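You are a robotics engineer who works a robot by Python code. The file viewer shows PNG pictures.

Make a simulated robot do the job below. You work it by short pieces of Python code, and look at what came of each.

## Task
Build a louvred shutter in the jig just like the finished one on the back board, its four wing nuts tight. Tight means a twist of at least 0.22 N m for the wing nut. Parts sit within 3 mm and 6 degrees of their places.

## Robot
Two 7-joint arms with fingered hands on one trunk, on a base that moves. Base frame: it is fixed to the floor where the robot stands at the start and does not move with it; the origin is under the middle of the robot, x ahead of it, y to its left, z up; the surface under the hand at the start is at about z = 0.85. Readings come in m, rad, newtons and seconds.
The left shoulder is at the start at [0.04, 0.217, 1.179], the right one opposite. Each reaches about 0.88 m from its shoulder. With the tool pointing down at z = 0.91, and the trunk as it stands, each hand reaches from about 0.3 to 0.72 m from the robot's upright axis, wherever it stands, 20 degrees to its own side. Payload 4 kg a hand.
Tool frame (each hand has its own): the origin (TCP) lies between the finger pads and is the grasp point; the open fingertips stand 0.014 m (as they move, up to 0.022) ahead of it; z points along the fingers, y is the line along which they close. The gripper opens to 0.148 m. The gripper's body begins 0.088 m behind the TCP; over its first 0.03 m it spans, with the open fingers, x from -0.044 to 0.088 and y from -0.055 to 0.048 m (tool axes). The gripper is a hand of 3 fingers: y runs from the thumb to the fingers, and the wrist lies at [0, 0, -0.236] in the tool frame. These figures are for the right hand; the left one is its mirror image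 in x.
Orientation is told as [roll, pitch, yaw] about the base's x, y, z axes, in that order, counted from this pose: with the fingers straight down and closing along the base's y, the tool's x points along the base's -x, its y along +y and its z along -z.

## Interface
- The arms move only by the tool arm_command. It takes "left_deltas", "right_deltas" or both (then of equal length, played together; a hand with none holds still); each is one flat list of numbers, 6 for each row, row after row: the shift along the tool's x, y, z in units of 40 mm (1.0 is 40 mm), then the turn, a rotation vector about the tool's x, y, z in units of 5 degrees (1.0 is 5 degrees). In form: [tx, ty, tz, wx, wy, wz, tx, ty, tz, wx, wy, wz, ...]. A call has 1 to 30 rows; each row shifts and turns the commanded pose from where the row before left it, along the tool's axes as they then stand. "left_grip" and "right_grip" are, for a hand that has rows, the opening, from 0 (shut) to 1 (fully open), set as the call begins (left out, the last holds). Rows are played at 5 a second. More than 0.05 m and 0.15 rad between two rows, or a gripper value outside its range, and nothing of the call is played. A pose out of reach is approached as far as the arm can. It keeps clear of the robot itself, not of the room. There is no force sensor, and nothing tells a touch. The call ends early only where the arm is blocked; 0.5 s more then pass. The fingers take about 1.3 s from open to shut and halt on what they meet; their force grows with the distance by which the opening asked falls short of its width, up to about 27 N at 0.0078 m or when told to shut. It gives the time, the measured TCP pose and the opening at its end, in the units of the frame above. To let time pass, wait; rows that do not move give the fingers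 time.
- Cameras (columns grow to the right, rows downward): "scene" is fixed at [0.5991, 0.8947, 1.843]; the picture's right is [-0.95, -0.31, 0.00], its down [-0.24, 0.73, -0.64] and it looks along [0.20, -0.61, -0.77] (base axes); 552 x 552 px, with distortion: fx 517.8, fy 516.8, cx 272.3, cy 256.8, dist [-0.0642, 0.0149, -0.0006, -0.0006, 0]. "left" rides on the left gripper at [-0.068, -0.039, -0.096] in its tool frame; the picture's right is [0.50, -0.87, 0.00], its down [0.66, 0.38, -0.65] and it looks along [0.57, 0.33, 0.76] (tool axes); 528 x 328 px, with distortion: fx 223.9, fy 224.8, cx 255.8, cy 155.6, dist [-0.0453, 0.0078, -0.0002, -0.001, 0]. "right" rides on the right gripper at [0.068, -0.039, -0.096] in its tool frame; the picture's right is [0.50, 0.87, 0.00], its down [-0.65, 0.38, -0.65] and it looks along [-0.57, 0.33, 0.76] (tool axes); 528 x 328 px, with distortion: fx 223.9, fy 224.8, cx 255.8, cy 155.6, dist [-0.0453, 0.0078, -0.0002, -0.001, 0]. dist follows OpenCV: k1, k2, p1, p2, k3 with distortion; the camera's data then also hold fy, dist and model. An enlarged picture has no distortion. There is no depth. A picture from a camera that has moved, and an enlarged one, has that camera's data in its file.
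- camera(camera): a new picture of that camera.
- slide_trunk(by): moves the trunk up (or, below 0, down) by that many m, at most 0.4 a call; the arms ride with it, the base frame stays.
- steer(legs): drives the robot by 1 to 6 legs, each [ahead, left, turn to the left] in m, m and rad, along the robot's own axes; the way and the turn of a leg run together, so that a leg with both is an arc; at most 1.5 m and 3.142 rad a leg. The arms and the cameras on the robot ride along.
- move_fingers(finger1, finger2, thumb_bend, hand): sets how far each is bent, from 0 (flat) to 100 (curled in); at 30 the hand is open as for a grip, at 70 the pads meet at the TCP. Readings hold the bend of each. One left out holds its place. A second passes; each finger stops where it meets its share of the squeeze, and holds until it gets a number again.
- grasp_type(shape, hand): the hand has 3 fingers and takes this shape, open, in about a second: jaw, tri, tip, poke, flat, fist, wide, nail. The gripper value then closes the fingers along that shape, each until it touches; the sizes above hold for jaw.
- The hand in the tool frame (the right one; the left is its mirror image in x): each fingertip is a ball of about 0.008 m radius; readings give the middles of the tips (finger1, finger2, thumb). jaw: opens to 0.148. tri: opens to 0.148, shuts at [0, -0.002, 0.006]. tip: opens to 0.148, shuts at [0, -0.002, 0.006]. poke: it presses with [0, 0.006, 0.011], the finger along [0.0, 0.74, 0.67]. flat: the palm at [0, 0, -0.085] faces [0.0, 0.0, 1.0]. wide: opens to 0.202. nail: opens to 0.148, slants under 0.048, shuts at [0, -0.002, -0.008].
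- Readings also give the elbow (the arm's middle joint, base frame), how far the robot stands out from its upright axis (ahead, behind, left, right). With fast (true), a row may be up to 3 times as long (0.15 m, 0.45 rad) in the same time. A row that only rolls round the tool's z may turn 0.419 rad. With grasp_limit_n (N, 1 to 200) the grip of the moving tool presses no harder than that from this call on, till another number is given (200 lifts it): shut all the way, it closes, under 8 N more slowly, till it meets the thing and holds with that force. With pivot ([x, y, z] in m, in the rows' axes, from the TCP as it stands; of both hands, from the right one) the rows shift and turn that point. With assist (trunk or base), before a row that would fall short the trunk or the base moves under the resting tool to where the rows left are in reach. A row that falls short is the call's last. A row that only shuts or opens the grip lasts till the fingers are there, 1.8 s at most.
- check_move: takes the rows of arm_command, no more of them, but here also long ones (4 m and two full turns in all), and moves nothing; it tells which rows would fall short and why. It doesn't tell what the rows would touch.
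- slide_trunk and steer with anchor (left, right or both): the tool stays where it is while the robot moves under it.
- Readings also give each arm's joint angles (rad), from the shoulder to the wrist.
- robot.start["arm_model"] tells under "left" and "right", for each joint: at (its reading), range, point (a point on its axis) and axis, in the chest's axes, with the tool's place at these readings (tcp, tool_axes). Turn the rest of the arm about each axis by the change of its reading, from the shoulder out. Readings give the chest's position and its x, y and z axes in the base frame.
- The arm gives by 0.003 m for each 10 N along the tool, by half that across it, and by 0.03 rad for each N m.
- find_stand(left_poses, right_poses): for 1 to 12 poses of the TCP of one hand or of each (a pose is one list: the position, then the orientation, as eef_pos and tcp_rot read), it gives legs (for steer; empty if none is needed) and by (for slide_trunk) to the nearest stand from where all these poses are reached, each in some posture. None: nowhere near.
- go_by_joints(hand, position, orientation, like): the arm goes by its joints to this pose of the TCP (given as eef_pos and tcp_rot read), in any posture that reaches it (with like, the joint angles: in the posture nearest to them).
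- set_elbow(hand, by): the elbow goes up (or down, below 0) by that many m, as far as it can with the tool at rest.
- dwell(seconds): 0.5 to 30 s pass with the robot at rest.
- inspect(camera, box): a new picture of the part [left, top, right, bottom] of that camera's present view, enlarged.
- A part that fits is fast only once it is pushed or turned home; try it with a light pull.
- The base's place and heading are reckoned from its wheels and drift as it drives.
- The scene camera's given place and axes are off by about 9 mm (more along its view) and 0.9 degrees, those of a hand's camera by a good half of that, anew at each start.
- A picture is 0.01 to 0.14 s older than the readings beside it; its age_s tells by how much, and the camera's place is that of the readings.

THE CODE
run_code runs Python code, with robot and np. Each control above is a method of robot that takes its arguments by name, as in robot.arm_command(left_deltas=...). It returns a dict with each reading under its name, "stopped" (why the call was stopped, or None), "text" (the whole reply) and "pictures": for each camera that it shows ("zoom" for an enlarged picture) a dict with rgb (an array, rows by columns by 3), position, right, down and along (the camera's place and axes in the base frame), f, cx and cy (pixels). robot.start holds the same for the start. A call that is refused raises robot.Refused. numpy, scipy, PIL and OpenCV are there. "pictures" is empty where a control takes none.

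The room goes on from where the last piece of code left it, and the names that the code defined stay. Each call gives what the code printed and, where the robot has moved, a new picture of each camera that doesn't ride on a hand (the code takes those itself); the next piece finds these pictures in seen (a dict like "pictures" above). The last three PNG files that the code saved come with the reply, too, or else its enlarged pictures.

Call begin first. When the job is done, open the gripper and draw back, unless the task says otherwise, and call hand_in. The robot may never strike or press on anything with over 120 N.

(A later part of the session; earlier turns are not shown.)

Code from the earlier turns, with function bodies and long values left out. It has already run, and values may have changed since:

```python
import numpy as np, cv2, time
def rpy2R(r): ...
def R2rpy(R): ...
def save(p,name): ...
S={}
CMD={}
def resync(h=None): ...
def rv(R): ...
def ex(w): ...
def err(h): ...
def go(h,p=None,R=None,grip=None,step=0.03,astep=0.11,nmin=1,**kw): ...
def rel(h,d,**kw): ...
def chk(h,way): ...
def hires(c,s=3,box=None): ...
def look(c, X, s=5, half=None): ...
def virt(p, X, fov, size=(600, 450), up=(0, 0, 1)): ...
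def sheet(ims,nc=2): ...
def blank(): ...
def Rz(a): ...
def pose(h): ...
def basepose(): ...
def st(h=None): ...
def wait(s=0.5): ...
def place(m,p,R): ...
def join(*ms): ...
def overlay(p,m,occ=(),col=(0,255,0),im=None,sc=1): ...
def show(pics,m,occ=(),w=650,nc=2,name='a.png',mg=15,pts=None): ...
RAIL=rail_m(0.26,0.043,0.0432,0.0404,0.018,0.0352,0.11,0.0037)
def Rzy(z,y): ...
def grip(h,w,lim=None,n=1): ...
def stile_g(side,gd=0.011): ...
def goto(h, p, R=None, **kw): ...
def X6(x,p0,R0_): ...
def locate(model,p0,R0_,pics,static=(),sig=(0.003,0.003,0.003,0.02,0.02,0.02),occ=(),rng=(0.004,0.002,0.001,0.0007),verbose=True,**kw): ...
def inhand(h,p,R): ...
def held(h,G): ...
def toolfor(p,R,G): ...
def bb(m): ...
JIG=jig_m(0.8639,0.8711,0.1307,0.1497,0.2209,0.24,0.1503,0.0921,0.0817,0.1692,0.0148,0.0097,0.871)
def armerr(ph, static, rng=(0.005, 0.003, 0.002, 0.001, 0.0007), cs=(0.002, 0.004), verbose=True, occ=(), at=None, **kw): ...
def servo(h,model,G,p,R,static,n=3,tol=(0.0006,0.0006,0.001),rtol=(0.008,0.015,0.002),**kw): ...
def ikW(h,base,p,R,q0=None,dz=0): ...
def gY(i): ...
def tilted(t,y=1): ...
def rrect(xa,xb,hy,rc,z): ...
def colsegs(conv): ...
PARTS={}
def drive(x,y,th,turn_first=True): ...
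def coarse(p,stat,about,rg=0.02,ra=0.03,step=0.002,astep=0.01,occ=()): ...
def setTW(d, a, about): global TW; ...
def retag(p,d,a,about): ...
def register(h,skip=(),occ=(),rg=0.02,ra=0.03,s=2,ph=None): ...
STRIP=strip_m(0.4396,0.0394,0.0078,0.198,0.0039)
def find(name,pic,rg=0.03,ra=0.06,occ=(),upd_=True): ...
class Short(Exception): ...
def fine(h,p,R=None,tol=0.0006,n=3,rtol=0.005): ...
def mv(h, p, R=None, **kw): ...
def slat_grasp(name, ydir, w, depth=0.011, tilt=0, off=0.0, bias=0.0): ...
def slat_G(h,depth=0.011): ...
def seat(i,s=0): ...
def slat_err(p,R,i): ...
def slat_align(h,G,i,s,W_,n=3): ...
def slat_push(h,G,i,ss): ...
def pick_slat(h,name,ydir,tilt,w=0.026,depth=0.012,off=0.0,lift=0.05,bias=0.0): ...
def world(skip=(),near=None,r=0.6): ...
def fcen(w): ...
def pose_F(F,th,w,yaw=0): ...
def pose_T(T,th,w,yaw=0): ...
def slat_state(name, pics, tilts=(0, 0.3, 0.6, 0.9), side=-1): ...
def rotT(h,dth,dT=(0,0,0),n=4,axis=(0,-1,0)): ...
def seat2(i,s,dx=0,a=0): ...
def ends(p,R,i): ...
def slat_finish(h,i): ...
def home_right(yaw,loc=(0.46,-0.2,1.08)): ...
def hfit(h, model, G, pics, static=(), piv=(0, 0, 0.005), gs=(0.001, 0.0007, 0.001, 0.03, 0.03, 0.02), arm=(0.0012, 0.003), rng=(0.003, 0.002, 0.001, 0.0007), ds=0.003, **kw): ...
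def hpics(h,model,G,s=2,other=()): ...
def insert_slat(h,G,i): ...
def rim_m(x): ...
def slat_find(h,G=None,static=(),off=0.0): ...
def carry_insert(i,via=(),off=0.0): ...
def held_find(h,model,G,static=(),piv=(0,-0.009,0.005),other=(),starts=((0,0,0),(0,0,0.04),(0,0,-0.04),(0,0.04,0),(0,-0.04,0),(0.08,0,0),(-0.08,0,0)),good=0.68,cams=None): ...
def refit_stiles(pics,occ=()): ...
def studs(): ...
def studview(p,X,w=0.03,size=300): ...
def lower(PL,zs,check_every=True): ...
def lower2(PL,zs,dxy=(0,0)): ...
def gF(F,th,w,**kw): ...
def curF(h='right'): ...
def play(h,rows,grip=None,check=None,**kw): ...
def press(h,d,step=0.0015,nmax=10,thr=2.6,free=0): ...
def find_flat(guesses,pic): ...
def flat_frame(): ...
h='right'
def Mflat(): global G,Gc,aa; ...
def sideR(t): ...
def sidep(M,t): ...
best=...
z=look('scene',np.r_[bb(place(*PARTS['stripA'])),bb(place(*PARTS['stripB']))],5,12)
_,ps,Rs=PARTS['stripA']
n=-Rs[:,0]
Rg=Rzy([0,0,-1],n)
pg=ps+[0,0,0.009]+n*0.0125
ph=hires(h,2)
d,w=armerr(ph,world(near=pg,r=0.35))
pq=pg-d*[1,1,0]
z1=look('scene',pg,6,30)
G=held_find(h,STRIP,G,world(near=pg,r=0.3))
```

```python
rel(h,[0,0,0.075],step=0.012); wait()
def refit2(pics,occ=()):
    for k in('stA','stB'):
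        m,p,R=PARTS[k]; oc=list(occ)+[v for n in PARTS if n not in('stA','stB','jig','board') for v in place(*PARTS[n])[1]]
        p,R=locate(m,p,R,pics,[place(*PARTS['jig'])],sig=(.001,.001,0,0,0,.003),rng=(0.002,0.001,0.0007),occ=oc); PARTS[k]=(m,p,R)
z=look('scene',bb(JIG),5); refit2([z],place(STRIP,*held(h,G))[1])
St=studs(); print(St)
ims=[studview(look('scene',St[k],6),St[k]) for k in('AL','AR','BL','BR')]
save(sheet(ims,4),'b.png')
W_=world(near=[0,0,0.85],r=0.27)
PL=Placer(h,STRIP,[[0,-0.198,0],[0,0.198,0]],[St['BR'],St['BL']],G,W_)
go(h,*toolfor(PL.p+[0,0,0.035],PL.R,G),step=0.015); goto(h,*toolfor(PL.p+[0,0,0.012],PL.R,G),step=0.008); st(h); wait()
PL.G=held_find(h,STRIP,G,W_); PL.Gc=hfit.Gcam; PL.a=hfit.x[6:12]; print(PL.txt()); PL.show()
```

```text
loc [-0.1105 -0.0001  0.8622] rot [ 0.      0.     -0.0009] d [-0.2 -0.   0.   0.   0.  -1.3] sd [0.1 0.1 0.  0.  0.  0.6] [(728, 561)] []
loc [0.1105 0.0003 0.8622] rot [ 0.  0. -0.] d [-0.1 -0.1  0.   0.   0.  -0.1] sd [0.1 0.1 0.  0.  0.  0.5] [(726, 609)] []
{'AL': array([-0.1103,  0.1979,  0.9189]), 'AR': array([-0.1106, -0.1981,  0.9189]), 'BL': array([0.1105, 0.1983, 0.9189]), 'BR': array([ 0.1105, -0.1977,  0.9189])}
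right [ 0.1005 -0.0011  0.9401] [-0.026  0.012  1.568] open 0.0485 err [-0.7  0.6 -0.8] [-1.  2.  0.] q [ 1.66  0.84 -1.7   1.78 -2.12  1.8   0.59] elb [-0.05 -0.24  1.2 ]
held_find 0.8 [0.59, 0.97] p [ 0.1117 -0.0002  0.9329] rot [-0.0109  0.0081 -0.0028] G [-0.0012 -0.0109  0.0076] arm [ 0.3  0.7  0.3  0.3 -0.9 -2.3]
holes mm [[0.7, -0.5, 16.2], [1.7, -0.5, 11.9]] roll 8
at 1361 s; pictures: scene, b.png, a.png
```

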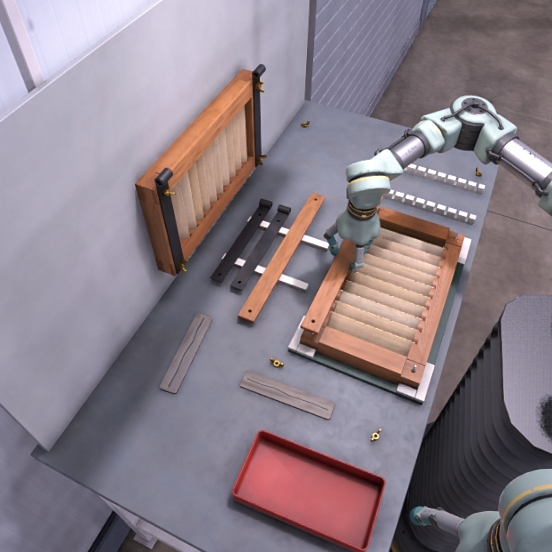

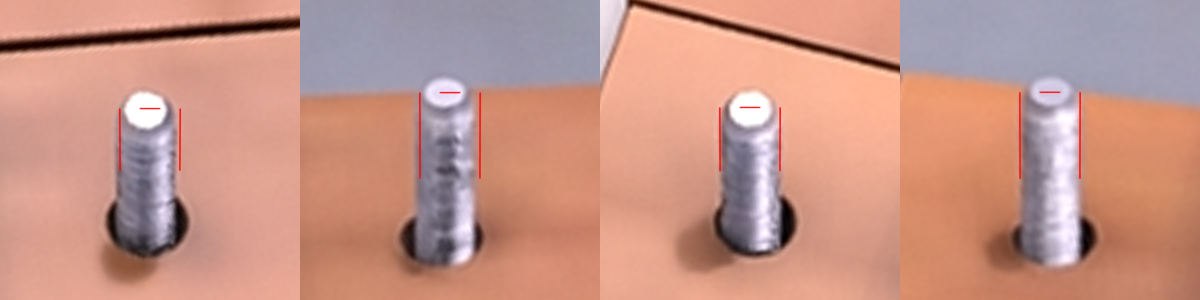

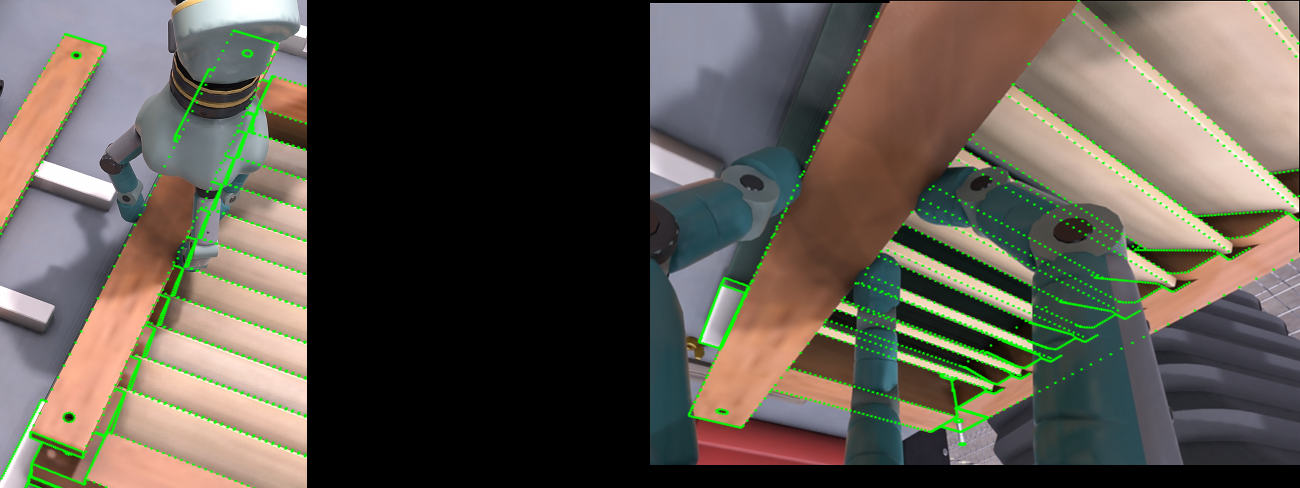

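```python
def to2(PL,dz0,dz1,k=0.6,kr=0.6,dxy0=(0,0),dxy1=(0,0),kz=0.9,step=0.002,roll=True,piv=0.5,dead=0.0015):
    h=PL.h;pm,Rm=pose(h);p,R=held(h,PL.G);Hc=p+PL.H@R.T
    T=np.array([PL.S[0]+[dxy0[0],dxy0[1],dz0],PL.S[1]+[dxy1[0],dxy1[1],dz1]])
    a=Hc[1]-Hc[0];a/=np.linalg.norm(a);b=T[1]-T[0];b/=np.linalg.norm(b)
    w=np.cross(a,b)
    if roll and abs(PL.roll())>0.02: w=w-b*PL.roll()
    w=w*kr
    if np.linalg.norm(w)<dead: w=w*0
    c=Hc[0]*(1-piv)+Hc[1]*piv;d=T[0]*(1-piv)+T[1]*piv-c;d[:2]*=k;d[2]*=kz
    mv(h,c+ex(w)@(pm-c)+d,ex(w)@Rm,step=step,check=np.linalg.norm(d)>0.02)
def al2(PL,dz0,dz1,tol=(0.0012,0.0008),n=7,**kw):
    for i in range(n):
        e=PL.e();r=np.linalg.norm(e[:,:2],axis=1)
        if r[0]<tol[0] and r[1]<tol[1] and abs(e[0,2]-dz0)<0.0022 and abs(e[1,2]-dz1)<0.0022: return True
        to2(PL,dz0,dz1,k=0.8 if i==0 else 0.5,kr=0.8 if i==0 else 0.5,kz=0.9 if i==0 else 0.6,**kw); PL.M(qmin=(0.4,0.5))
    return False
ok=al2(PL,0.007,0.003); print(ok)
if ok:
    to2(PL,0.002,-0.003,k=0.4,kr=0.4); PL.M(qmin=(0.4,0.5))
save(virt(look('scene',St['BL'],6,25),St['BL'],0.06,(500,500)),'a.png')
```

```text
meas holes mm [[1.2, 0.6, 6.4], [2.3, 0.6, 3.3]] roll 8 [0.61, 0.95] z-err -1.7
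  meas holes mm [[-0.4, 0.5, 8.0], [1.6, 0.4, 3.9]] roll 6 [0.62, 0.82] z-err -0.6
  meas holes mm [[1.1, -0.5, 5.7], [-0.6, -0.5, 3.3]] roll 11 [0.63, 0.96] z-err -0.7
  meas holes mm [[0.4, -0.8, 4.7], [-1.3, -0.8, 2.7]] roll 12 [0.63, 0.95] z-err -2.4
  meas holes mm [[0.4, -0.5, 7.1], [-1.2, -0.5, 3.6]] roll 11 [0.61, 0.93] z-err -1.5
  meas holes mm [[-0.5, -0.3, 7.8], [0.6, -0.3, 4.2]] roll 10 [0.61, 0.96] z-err -1.0
True
  meas holes mm [[-0.8, 0.1, -0.2], [0.7, 0.1, -2.6]] roll 14 [0.65, 0.96] z-err -1.1
at 1369 s; pictures: scene, a.png
```

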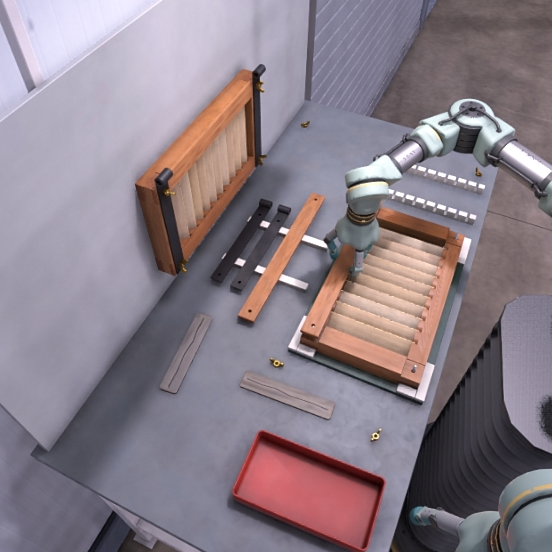

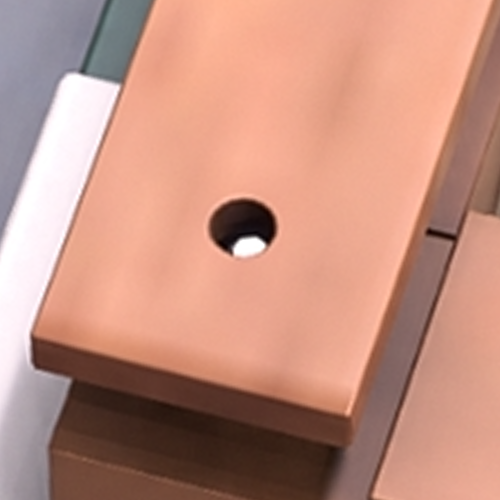

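```python
for dz in(-0.005,-0.010):
    to2(PL,dz,dz-0.001,k=0.5,kr=0.4,dxy0=(0.0003,0),dxy1=(0.0003,0)); e=PL.M(qmin=(0.4,0.5))
    if e[:,2].max()>dz+0.0035: break
PL.show()
```

```text
meas holes mm [[-1.1, 0.2, -0.7], [0.5, 0.2, -7.4]] roll 12 [0.63, 0.99] z-err -0.9
at 1370 s; pictures: scene, a.png
```

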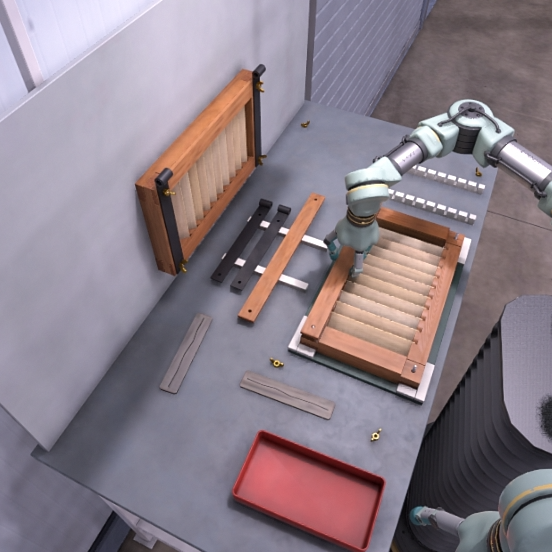

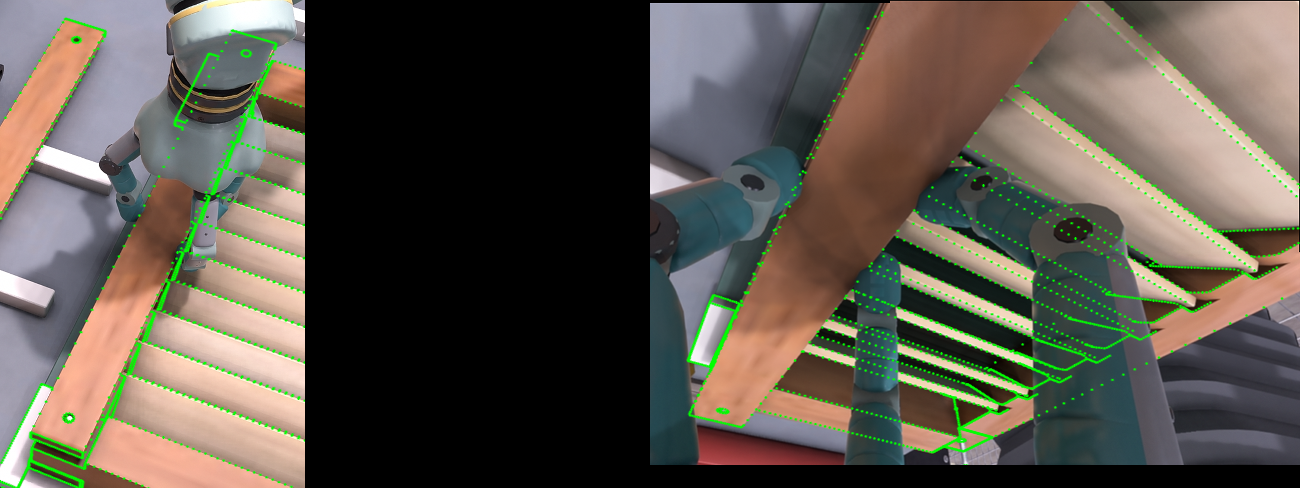

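```python
def swing(PL,j,w,d=(0,0,0)):
    h=PL.h;pm,Rm=pose(h);p,R=held(h,PL.G);c=p+R@PL.H[j];w=np.array(w,float)
    mv(h,c+ex(w)@(pm-c)+d,ex(w)@Rm,step=0.002,check=False)
for it in range(4):
    e=PL.e()
    if e[0,2]<-0.0025: break
    swing(PL,1,[0,0,np.clip((0.0004-e[0,0])/0.396,-0.004,0.004)]); PL.M(qmin=(0.4,0.5))
blank()
```

```text
meas holes mm [[0.5, -0.1, -1.2], [-0.6, -0.1, -6.4]] roll 7 [0.62, 0.99] z-err -1.0
[0.57, 0.42]
Traceback (most recent call last):
  File "code157", line 7, in <module>
    swing(PL,1,[0,0,np.clip((0.0004-e[0,0])/0.396,-0.004,0.004)]); PL.M(qmin=(0.4,0.5))
                                                                   ~~~~^^^^^^^^^^^^^^^^
Short: poor fit
at 1372 s; pictures: scene, a.png
```

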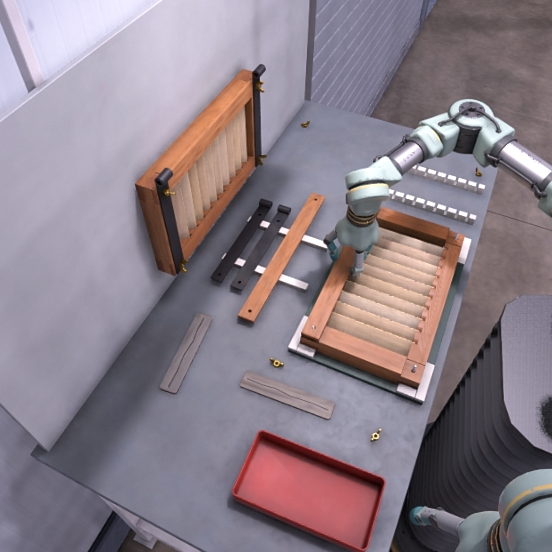

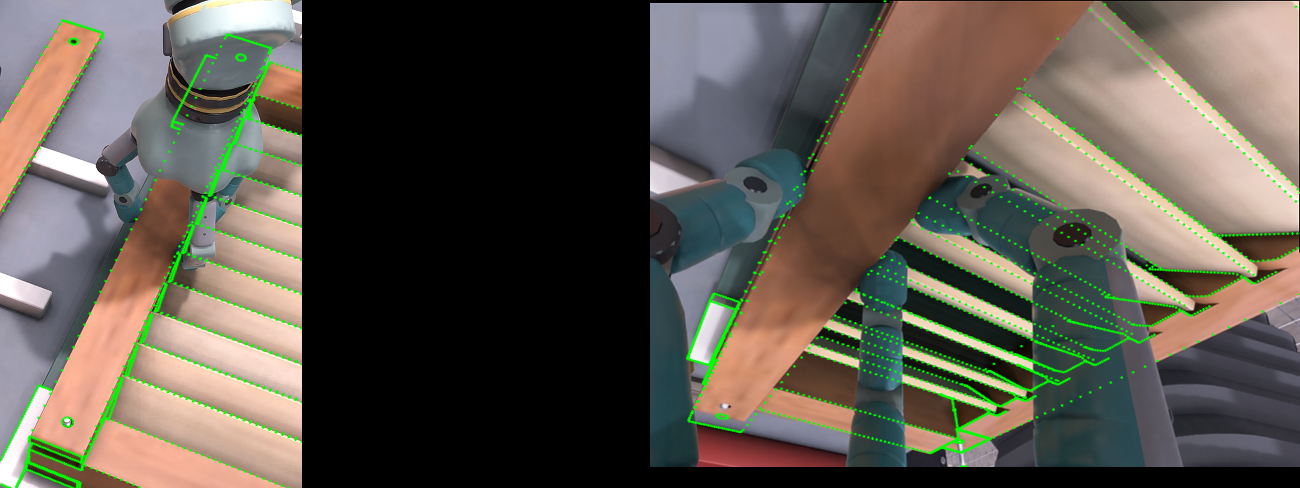

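```python
print(S['right_opening'],S['right_fingertips'],S['right_bend'],err(h))
G1=(PL.G[0]+[0,0,0],PL.G[1])
PL.G=held_find(h,STRIP,G1,W_,starts=((0,0,0),(0,0.03,0),(0,-0.03,0),(0,0,0.02),(0,0,-0.02),(0.1,0,0),(-0.1,0,0),(0.1,0.03,0),(-0.1,0.03,0)),good=0.78); PL.Gc=hfit.Gcam; PL.a=hfit.x[6:12]; print(PL.txt())
show(locate.pc,locate.m,w=750,pts=bb(place(STRIP,*held(h,PL.G))),mg=50); save(hires(h,2),'b.png')
```

```text
0.0471 [[0.018, 0.0157, 0.0033], [-0.0181, 0.0149, 0.0045], [-0.0001, -0.035, 0.0063]] [63.0, 62.0, 55.0] (array([-0.8328, -0.656 ,  0.4682]), array([-1.8727, -5.8696, -0.2853]))
held_find 0.8 [0.61, 0.94] p [0.1095 0.0005 0.9162] rot [-0.0372  0.0017  0.0009] G [-0.0022 -0.0099  0.0082] arm [-0.2 -0.3  0.6 -1.4  0.6 -1.6]
holes mm [[-0.8, 0.3, 4.7], [-1.2, 0.1, -10.1]] roll 2
at 1372 s; pictures: a.png, b.png
```

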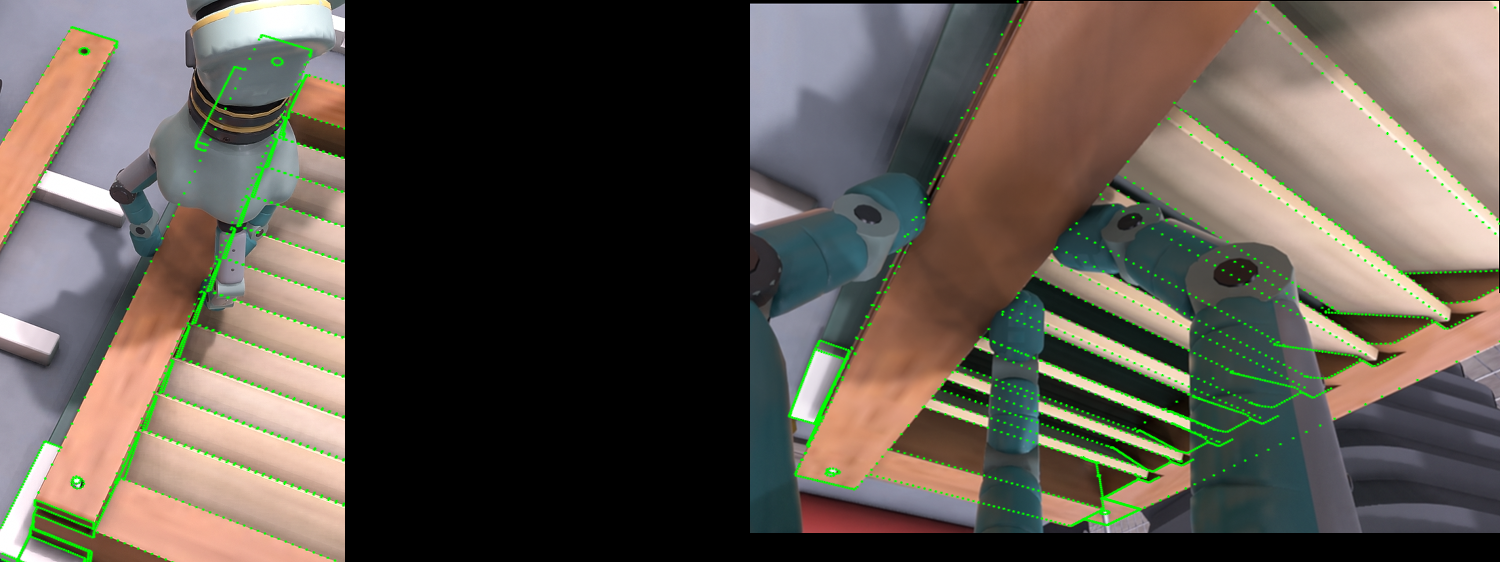

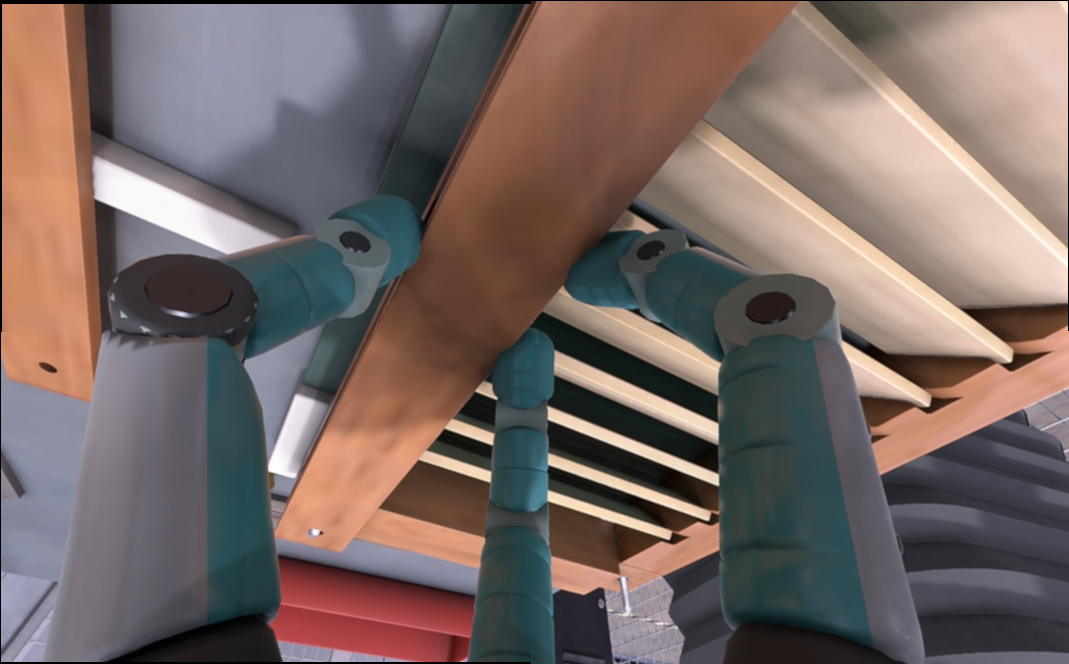

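```python
def Ms(PL):
    try: return PL.M(qmin=(0.4,0.5))
    except Short:
        PL.G=held_find(PL.h,PL.model,PL.G,PL.static,starts=((0,0,0),(0,0.03,0),(0,-0.03,0),(0,0,0.02),(0,0,-0.02),(0.1,0,0),(-0.1,0,0)),good=0.76); PL.Gc=hfit.Gcam; PL.a=hfit.x[6:12]; print('  refit',PL.txt()); return PL.e()
for it in range(4):
    to2(PL,0.002,-0.007,k=0.6,kr=0.7,kz=0.7); e=Ms(PL)
    if np.linalg.norm(e[0,:2])<0.0006 and e[0,2]<0.004: break
to2(PL,-0.005,-0.007,k=0.4,kr=0.9,kz=0.9); e=Ms(PL)
print(S['right_fingertips']); blank()
```

```text
meas holes mm [[0.9, -0.2, -1.4], [-1.3, -0.2, -4.0]] roll 16 [0.62, 0.95] z-err 0.6
  meas holes mm [[0.6, 0.2, -0.5], [0.6, 0.2, -4.6]] roll 18 [0.58, 0.95] z-err 0.2
  meas holes mm [[-1.2, -0.2, -0.1], [0.4, -0.2, -6.9]] roll 17 [0.63, 0.99] z-err -1.2
  meas holes mm [[0.7, 0.4, 4.9], [0.8, 0.1, -9.8]] roll 9 [0.61, 0.98] z-err 0.1
  meas holes mm [[0.7, -0.4, -1.7], [0.8, -0.5, -8.7]] roll 12 [0.65, 0.94] z-err 0.6
[[0.0179, 0.015, 0.0031], [-0.0183, 0.0158, 0.0039], [-0.0001, -0.035, 0.0063]]
at 1378 s; pictures: scene, z.png
```

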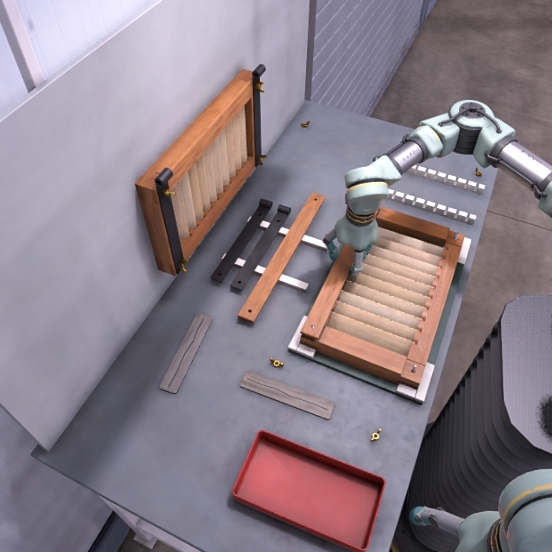

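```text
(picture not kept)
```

```python
st('left')
def camposeL(tcp,zdir,target,extra=0.0):
    z=np.array(zdir,float);z/=np.linalg.norm(z);R=Rzy(z,np.cross(z,[1,0,0]) if abs(z[0])<0.9 else [0,1,0])
    for _ in range(6):
        c=np.array(tcp)+R@[-0.068,-0.039,-0.096];v=R.T@(np.array(target)-c)
        R=R@ex([0,0,np.arctan2(v[1],v[0])-np.arctan2(0.33,0.57)+extra])
    c=np.array(tcp)+R@[-0.068,-0.039,-0.096];v=np.array(target)-c
    return R,c,np.degrees(np.arccos(v@(R@[0.57,0.33,0.76])/np.linalg.norm(v)))
tcpL=np.array([-0.07,-0.04,0.975]);RL,c,a=camposeL(tcpL,[0.3,-0.55,-0.75],St['BR']); print(R2rpy(RL),c,a)
print(ikW('left',basepose(),tcpL,RL))
pL,RL0=pose('left')
w=rv(RL0.T@RL); print(w,np.linalg.norm(w))
print(chk('left',[(np.array([-0.15,0.4,1.12]),RL0@ex(w*0.5)),(np.array([-0.1,0.15,1.05]),RL),(tcpL,RL)]))
```

```text
left [-0.2341  0.5779  1.1495] [ 0.004 -0.004  1.096] open 0.1477 err [-0.5 -2.1 -0.1] [ 3. -1.  1.] q [ 2.48  1.3  -1.82  2.18 -2.01  2.53 -0.73] elb [-0.44  0.73  1.28]
code160:8: RuntimeWarning: invalid value encountered in arccos
  return R,c,np.degrees(np.arccos(v@(R@[0.57,0.33,0.76])/np.linalg.norm(v)))
[ 0.633   0.3115 -3.0379] [-0.1601  0.0393  1.0059] nan
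(array([ 1.2068, -0.171 , -1.3559,  1.9477, -2.8023,  1.7069,  2.829 ]), 6.002669214041924e-05, array([-0.1027,  0.3522,  1.0604]))
[-0.0422  0.834  -1.9491] 2.12044507883121
every row is in reach
left fingertips at the last pose, as now bent (base frame): [[0.446, 0.085, 0.971], [0.581, 0.087, 1.014], [0.534, 0.186, 0.923]]
at 1378 s; pictures: scene
```

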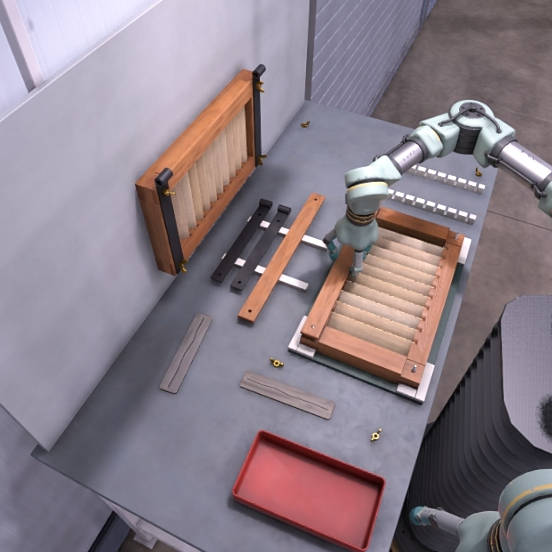

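```python
tcpL=np.array([-0.07,-0.04,0.995]);RL,c,a=camposeL(tcpL,[0.3,-0.55,-0.75],St['BR'])
resync('left');pL,RL0=pose('left');w=rv(RL0.T@RL)
go('left',[-0.15,0.4,1.12],RL0@ex(w*0.5),grip=0.08/0.148,step=0.025)
go('left',[-0.1,0.15,1.06],RL,step=0.025)
go('left',tcpL,RL,step=0.02); wait(); st()
pl=hires('left',2); save(overlay(pl,join(*W_,place(STRIP,*held(h,PL.G)))),'a.png')
save(virt(look('left',St['BR'],6,30),St['BR'],0.08,(700,600)),'b.png')
```

```text
left [-0.0724 -0.0407  0.9956] [ 0.649  0.28  -3.005] open 0.08 err [-2.4 -0.7  0.6] [-5.  4. -6.] q [ 1.35 -0.17 -1.4   1.96 -2.68  1.61  3.01] elb [-0.09  0.36  1.11]
right [ 0.102  -0.0027  0.9214] [-0.029 -0.002  1.568] open 0.0475 err [ 1.6 -1.5 -0. ] [ 3. -1. -4.] q [ 1.62  0.84 -1.7   1.78 -2.13  1.76  0.6 ] elb [-0.05 -0.24  1.19]
at 1387 s; pictures: scene, a.png, b.png
```

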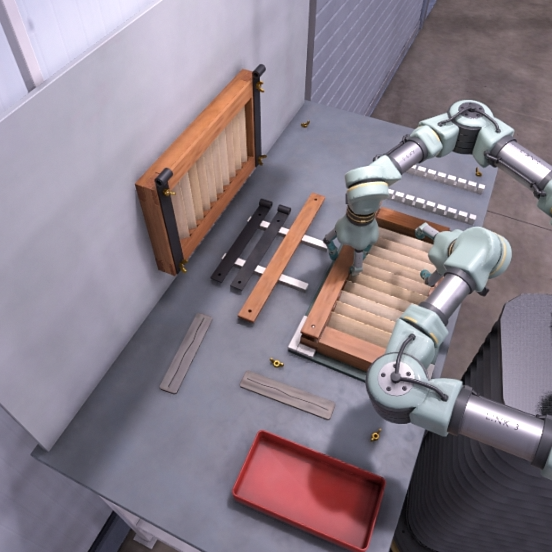

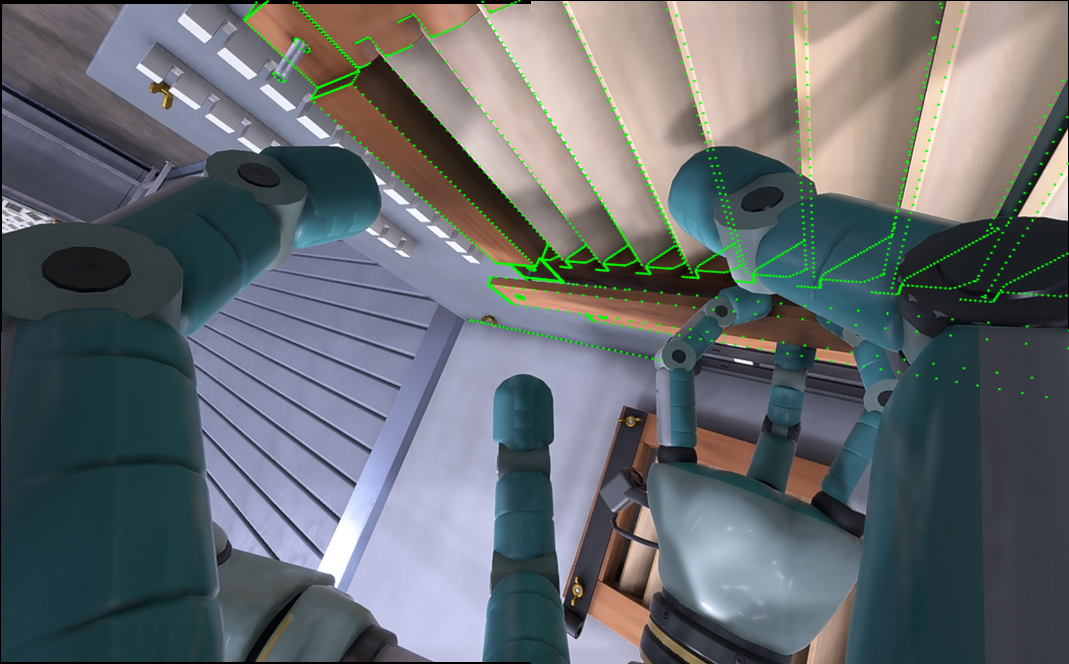

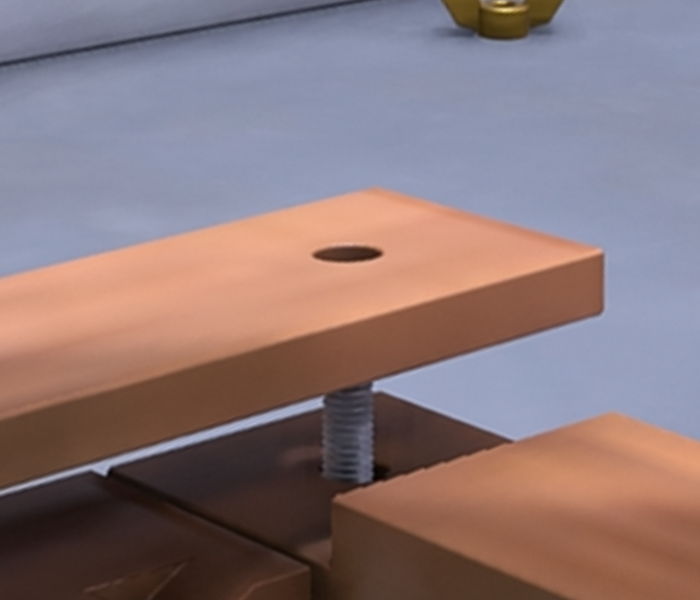

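```python
PL.other=lambda:[look('left',np.array([St['BR']+[0.03,-0.03,0.02],St['BR']+[-0.1,0.0,-0.02],St['BR']+[-0.05,0.12,-0.02],St['BR']+[0.02,0.14,0.02]]),4,10)]
e=Ms(PL)
to2(PL,-0.007,-0.009,k=0.4,kr=0.7,kz=0.9,dxy0=(0.0003,0),dxy1=(0.0003,0)); e=Ms(PL)
show(locate.pc,locate.m,w=600,nc=3,pts=bb(place(STRIP,*held(h,PL.G))),mg=50)
save(virt(look('left',St['BR'],6,30),St['BR'],0.08,(700,600)),'b.png')
```

```text
meas holes mm [[1.1, -1.1, -3.5], [0.8, -1.1, -8.2]] roll 18 [0.62, 0.95, 0.99] z-err -0.0
  meas holes mm [[-0.3, 0.6, -6.9], [-0.4, 0.6, -7.8]] roll 20 [0.62, 0.92, 0.96] z-err 1.5
at 1389 s; pictures: scene, a.png, b.png
```

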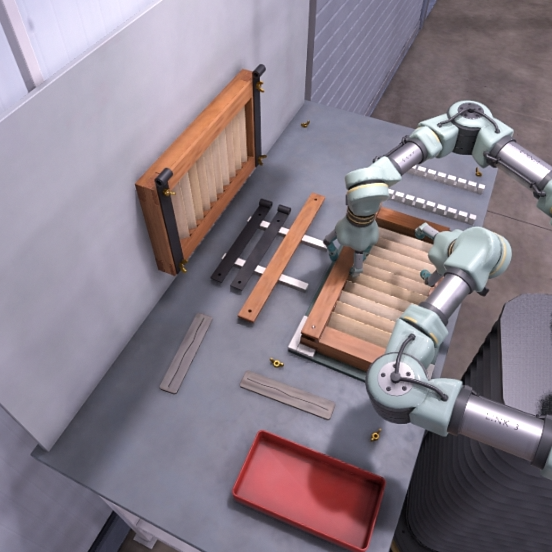

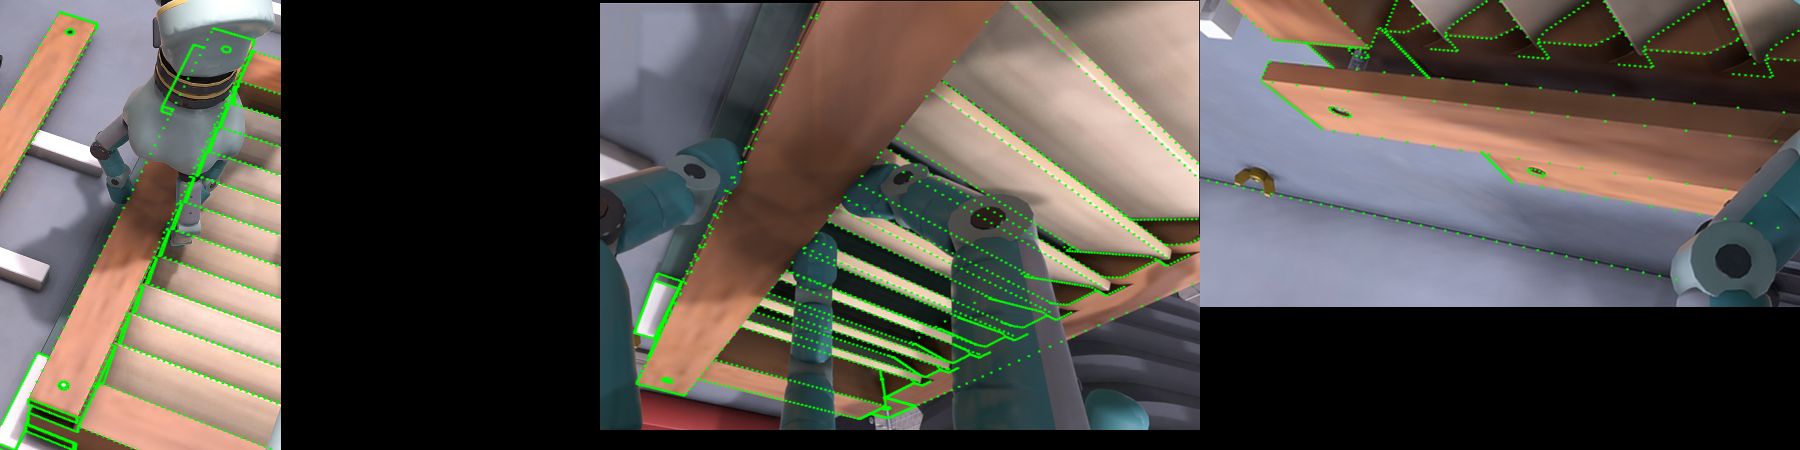

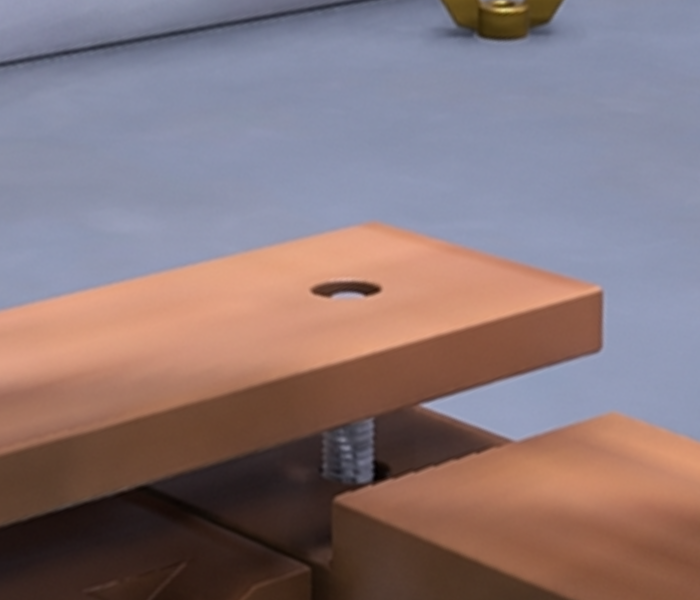

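```python
for dz in(-0.0115,-0.0155):
    to2(PL,dz,dz,k=0.7,kr=0.5,kz=1.0,dxy0=(0.0006,0),dxy1=(0.0006,0)); e=Ms(PL)
    if e[:,2].max()>dz+0.0035: break
print(S['right_fingertips'])
save(sheet([virt(look('left',St['BR'],6,30),St['BR'],0.08,(600,500)),virt(look('scene',St['BL'],6,30),St['BL']-[0,0,0.01],0.08,(600,500))]),'b.png')
```

```text
meas holes mm [[0.7, 0.4, -12.5], [0.7, 0.4, -13.2]] roll 20 [0.59, 0.95, 0.97] z-err -0.6
  meas holes mm [[-1.2, 0.7, -12.1], [-0.4, 0.6, -19.7]] roll 14 [0.6, 0.95, 1.0] z-err 0.3
[[0.0167, 0.0148, 0.0038], [-0.0177, 0.0162, 0.0038], [0.0002, -0.0357, 0.0056]]
at 1392 s; pictures: scene, b.png
```

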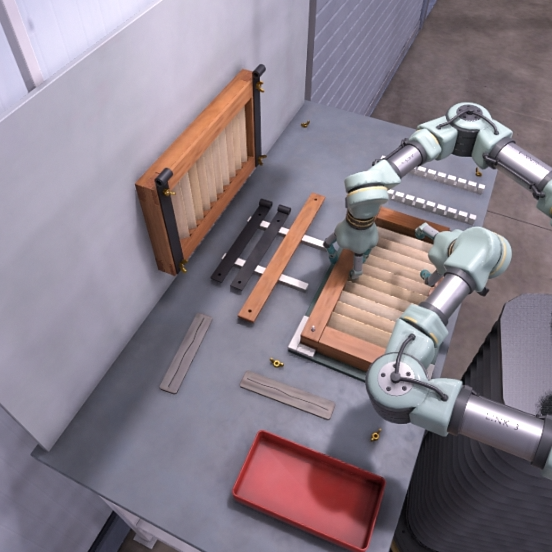

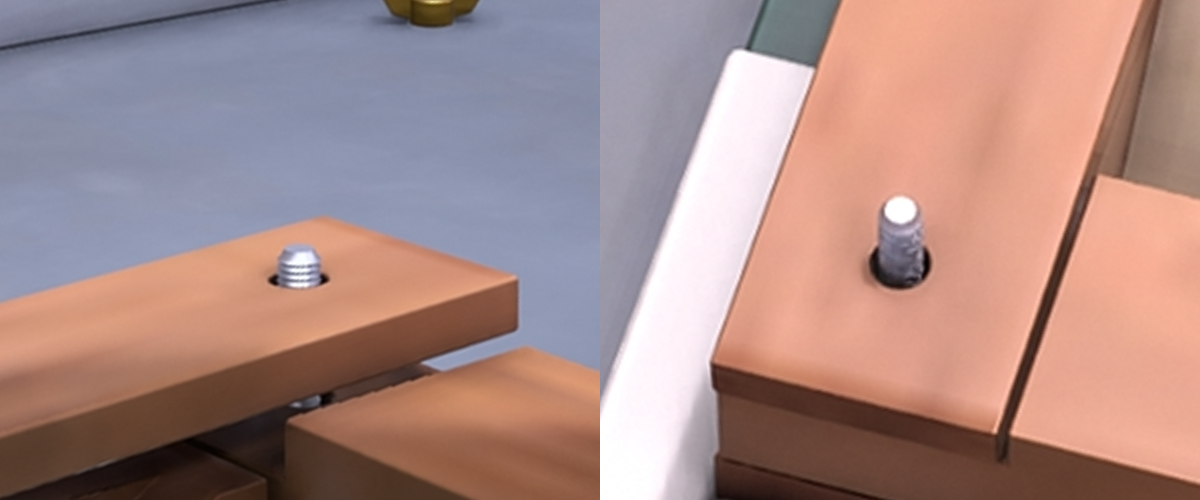

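```python
for it in range(3):
    e=PL.e()
    if e[0,2]<-0.0148: break
    swing(PL,1,[0.008 if e[0,0]>-0.0003 else 0.004,0,np.clip((0.0006-e[0,0])/0.396,-0.004,0.004)],d=(0.0003,0,0)); Ms(PL)
save(sheet([virt(look('left',St['BR'],6,30),St['BR'],0.08,(600,500)),virt(look('scene',St['BL'],6,30),St['BL']-[0,0,0.01],0.08,(600,500))]),'b.png')
```

```text
meas holes mm [[0.7, -0.2, -14.5], [0.3, -0.2, -19.0]] roll 9 [0.6, 0.93, 1.0] z-err -1.3
  meas holes mm [[0.7, -0.1, -17.6], [0.2, -0.1, -18.6]] roll 15 [0.59, 0.94, 1.0] z-err -0.4
at 1394 s; pictures: scene, b.png
```

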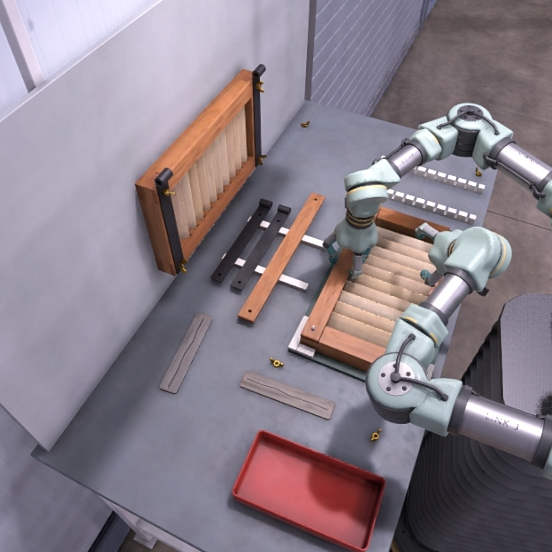

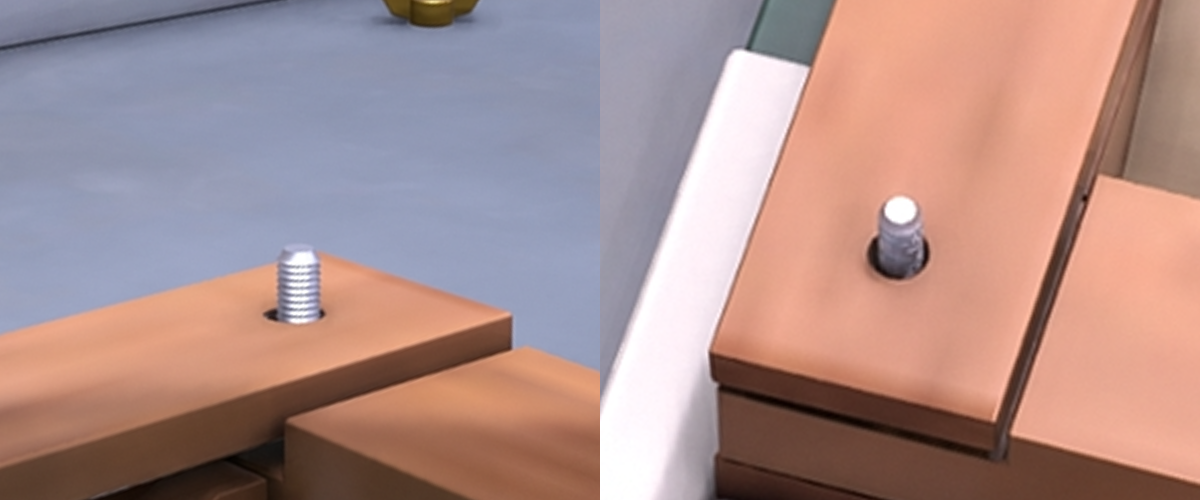

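```python
grip(h,0.055); rel(h,[0,0,0.02],step=0.005); rel(h,[0.04,0,0.06],step=0.02); wait()
p0=PL.p-[0,0,0.0212]
z=look('scene',bb(place(STRIP,p0,PL.R)),5,20); ph=hires(h,2); pl=PL.other()[0]
p1,R1=locate(STRIP,p0,PL.R,[z,ph,pl],W_,sig=(.001,.001,.003,.01,.02,.005),rng=(0.003,0.002,0.001,0.0007)); PARTS['capB']=(STRIP,p1,R1)
show(locate.pc,locate.m,w=600,nc=3,pts=bb(place(STRIP,p1,R1)),mg=40)
```

```text
loc [ 0.1111 -0.0009  0.8982] rot [0.0013 0.0012 0.0008] d [ 0.5 -1.1  0.5  1.3  1.2  0.8] sd [0.1 0.1 0.1 0.5 5.5 0.5] [(1288, 886), (1658, 975), (414, 341)] [[-0.2, 2.1, 0.1], [-0.6, 1.1, -0.9]]
at 1399 s; pictures: scene, a.png
```

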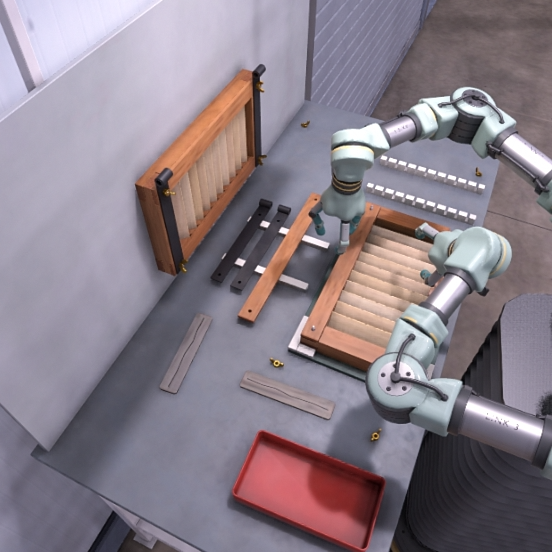

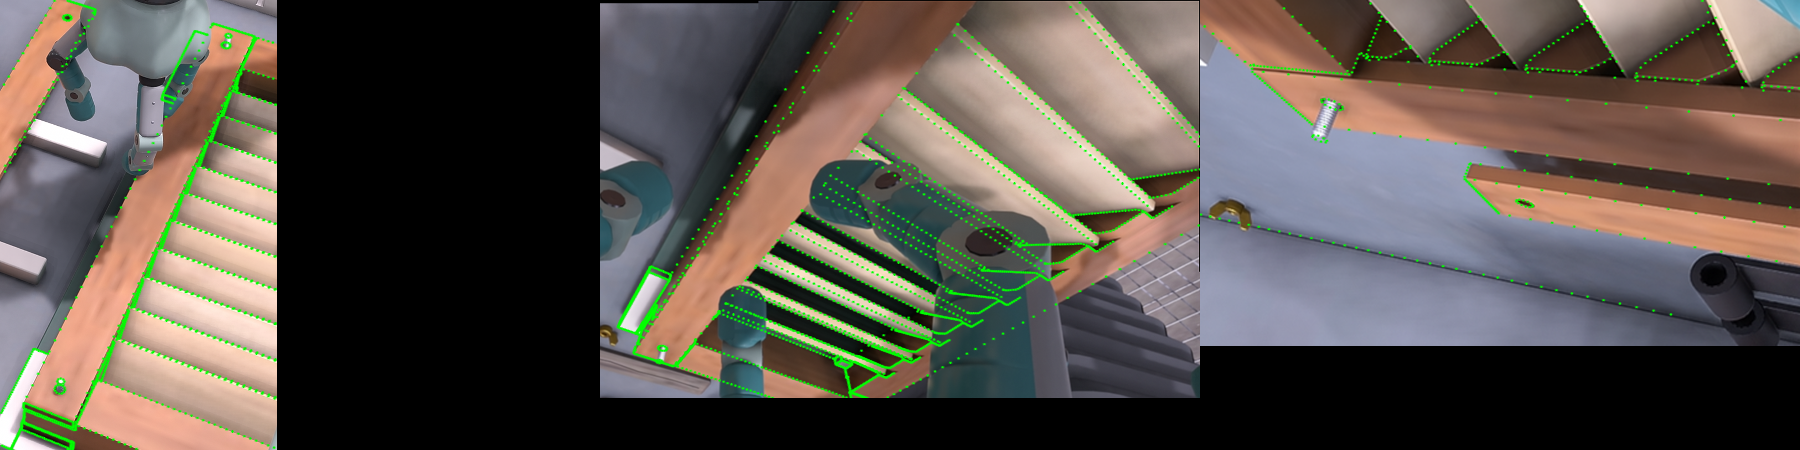

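```python
def parkL():
    b=basepose();p=np.array([b[0],b[1],0])+Rz(b[2])@np.array([0.27,0.39,1.15]);R=rpy2R([0,0,b[2]+0.9])
    pL,RL=CMD['left'];w=rv(RL.T@R)
    go('left',pL+[-0.03,0.15,0.06],step=0.025)
    go('left',(CMD['left'][0]+p)/2+[0.04,0,0.02],RL@ex(w*0.5),step=0.03); go('left',p,R,step=0.03)
parkL(); st('left')
go(h,[0.12,-0.08,1.03],[0,0,np.pi/2],grip=0.07/0.148,step=0.025)
drive(-0.44,0.16,0.45)
go(h,[0.13,-0.08,1.03],[0,0,np.pi/2],step=0.025); wait()
ph=register(h,rg=0.026); print(register.ok)
z=look('scene',bb(place(*PARTS['stripB'])),5,12)
m,p,R=PARTS['stripB']; ps,Rs=locate(m,p,R,[z],sig=(.002,.002,0,0,0,.01)); PARTS['stripB']=(m,ps,Rs)
n=-Rs[:,0]; Rg=Rzy([0,0,-1],n); pg=ps+[0,0,0.0095]+n*0.0115
goto(h,pg+[0,0,0.04],Rg,step=0.02); wait(); st(h)
ph=hires(h,2); d,w=armerr(ph,world(near=pg,r=0.35))
save(overlay(armerr.p,join(*world(near=pg,r=0.35)),sc=0.7),'a.png')
```

```text
left [-0.2575  0.5946  1.1494] [-0.002  0.01   1.099] open 0.08 err [ 0.1  2.9 -0.6] [-10.   3.   0.] q [ 2.38  1.39 -1.63  2.19 -2.24  2.83 -0.99] elb [-0.45  0.74  1.24]
drive None [-0.4364  0.1606  0.4499]
register: shift mm [-0.9  3.1] turn mrad 3.8 dz 0.7 tilt [ 0.3 -1.1] score 12.99/10.57 [(2152, 1192)] base [-0.4383  0.1616  0.4537]
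True
loc [ 0.2639 -0.0051  0.866 ] rot [0.     0.     0.0006] d [-0.   0.   0.   0.   0.   0.1] sd [0.1 0.1 0.  0.  0.  0.4] [(189, 187)] []
right [ 0.2522 -0.0055  0.9151] [-0.003 -0.003  1.57 ] open 0.0706 err [ 1.4 -2.2 -2.2] [-2. -2.  1.] q [ 1.63  0.96 -1.75  1.24 -2.03  1.74  0.19] elb [ 0.02 -0.17  1.18]
armerr mm [ 1.7 -1.4  0.7] mrad [-3.9 -0.9 -1. ] sd [0.1 0.2 0.3 0.8 0.5 0.5] [(850, 397)]
at 1418 s; pictures: scene, a.png
```

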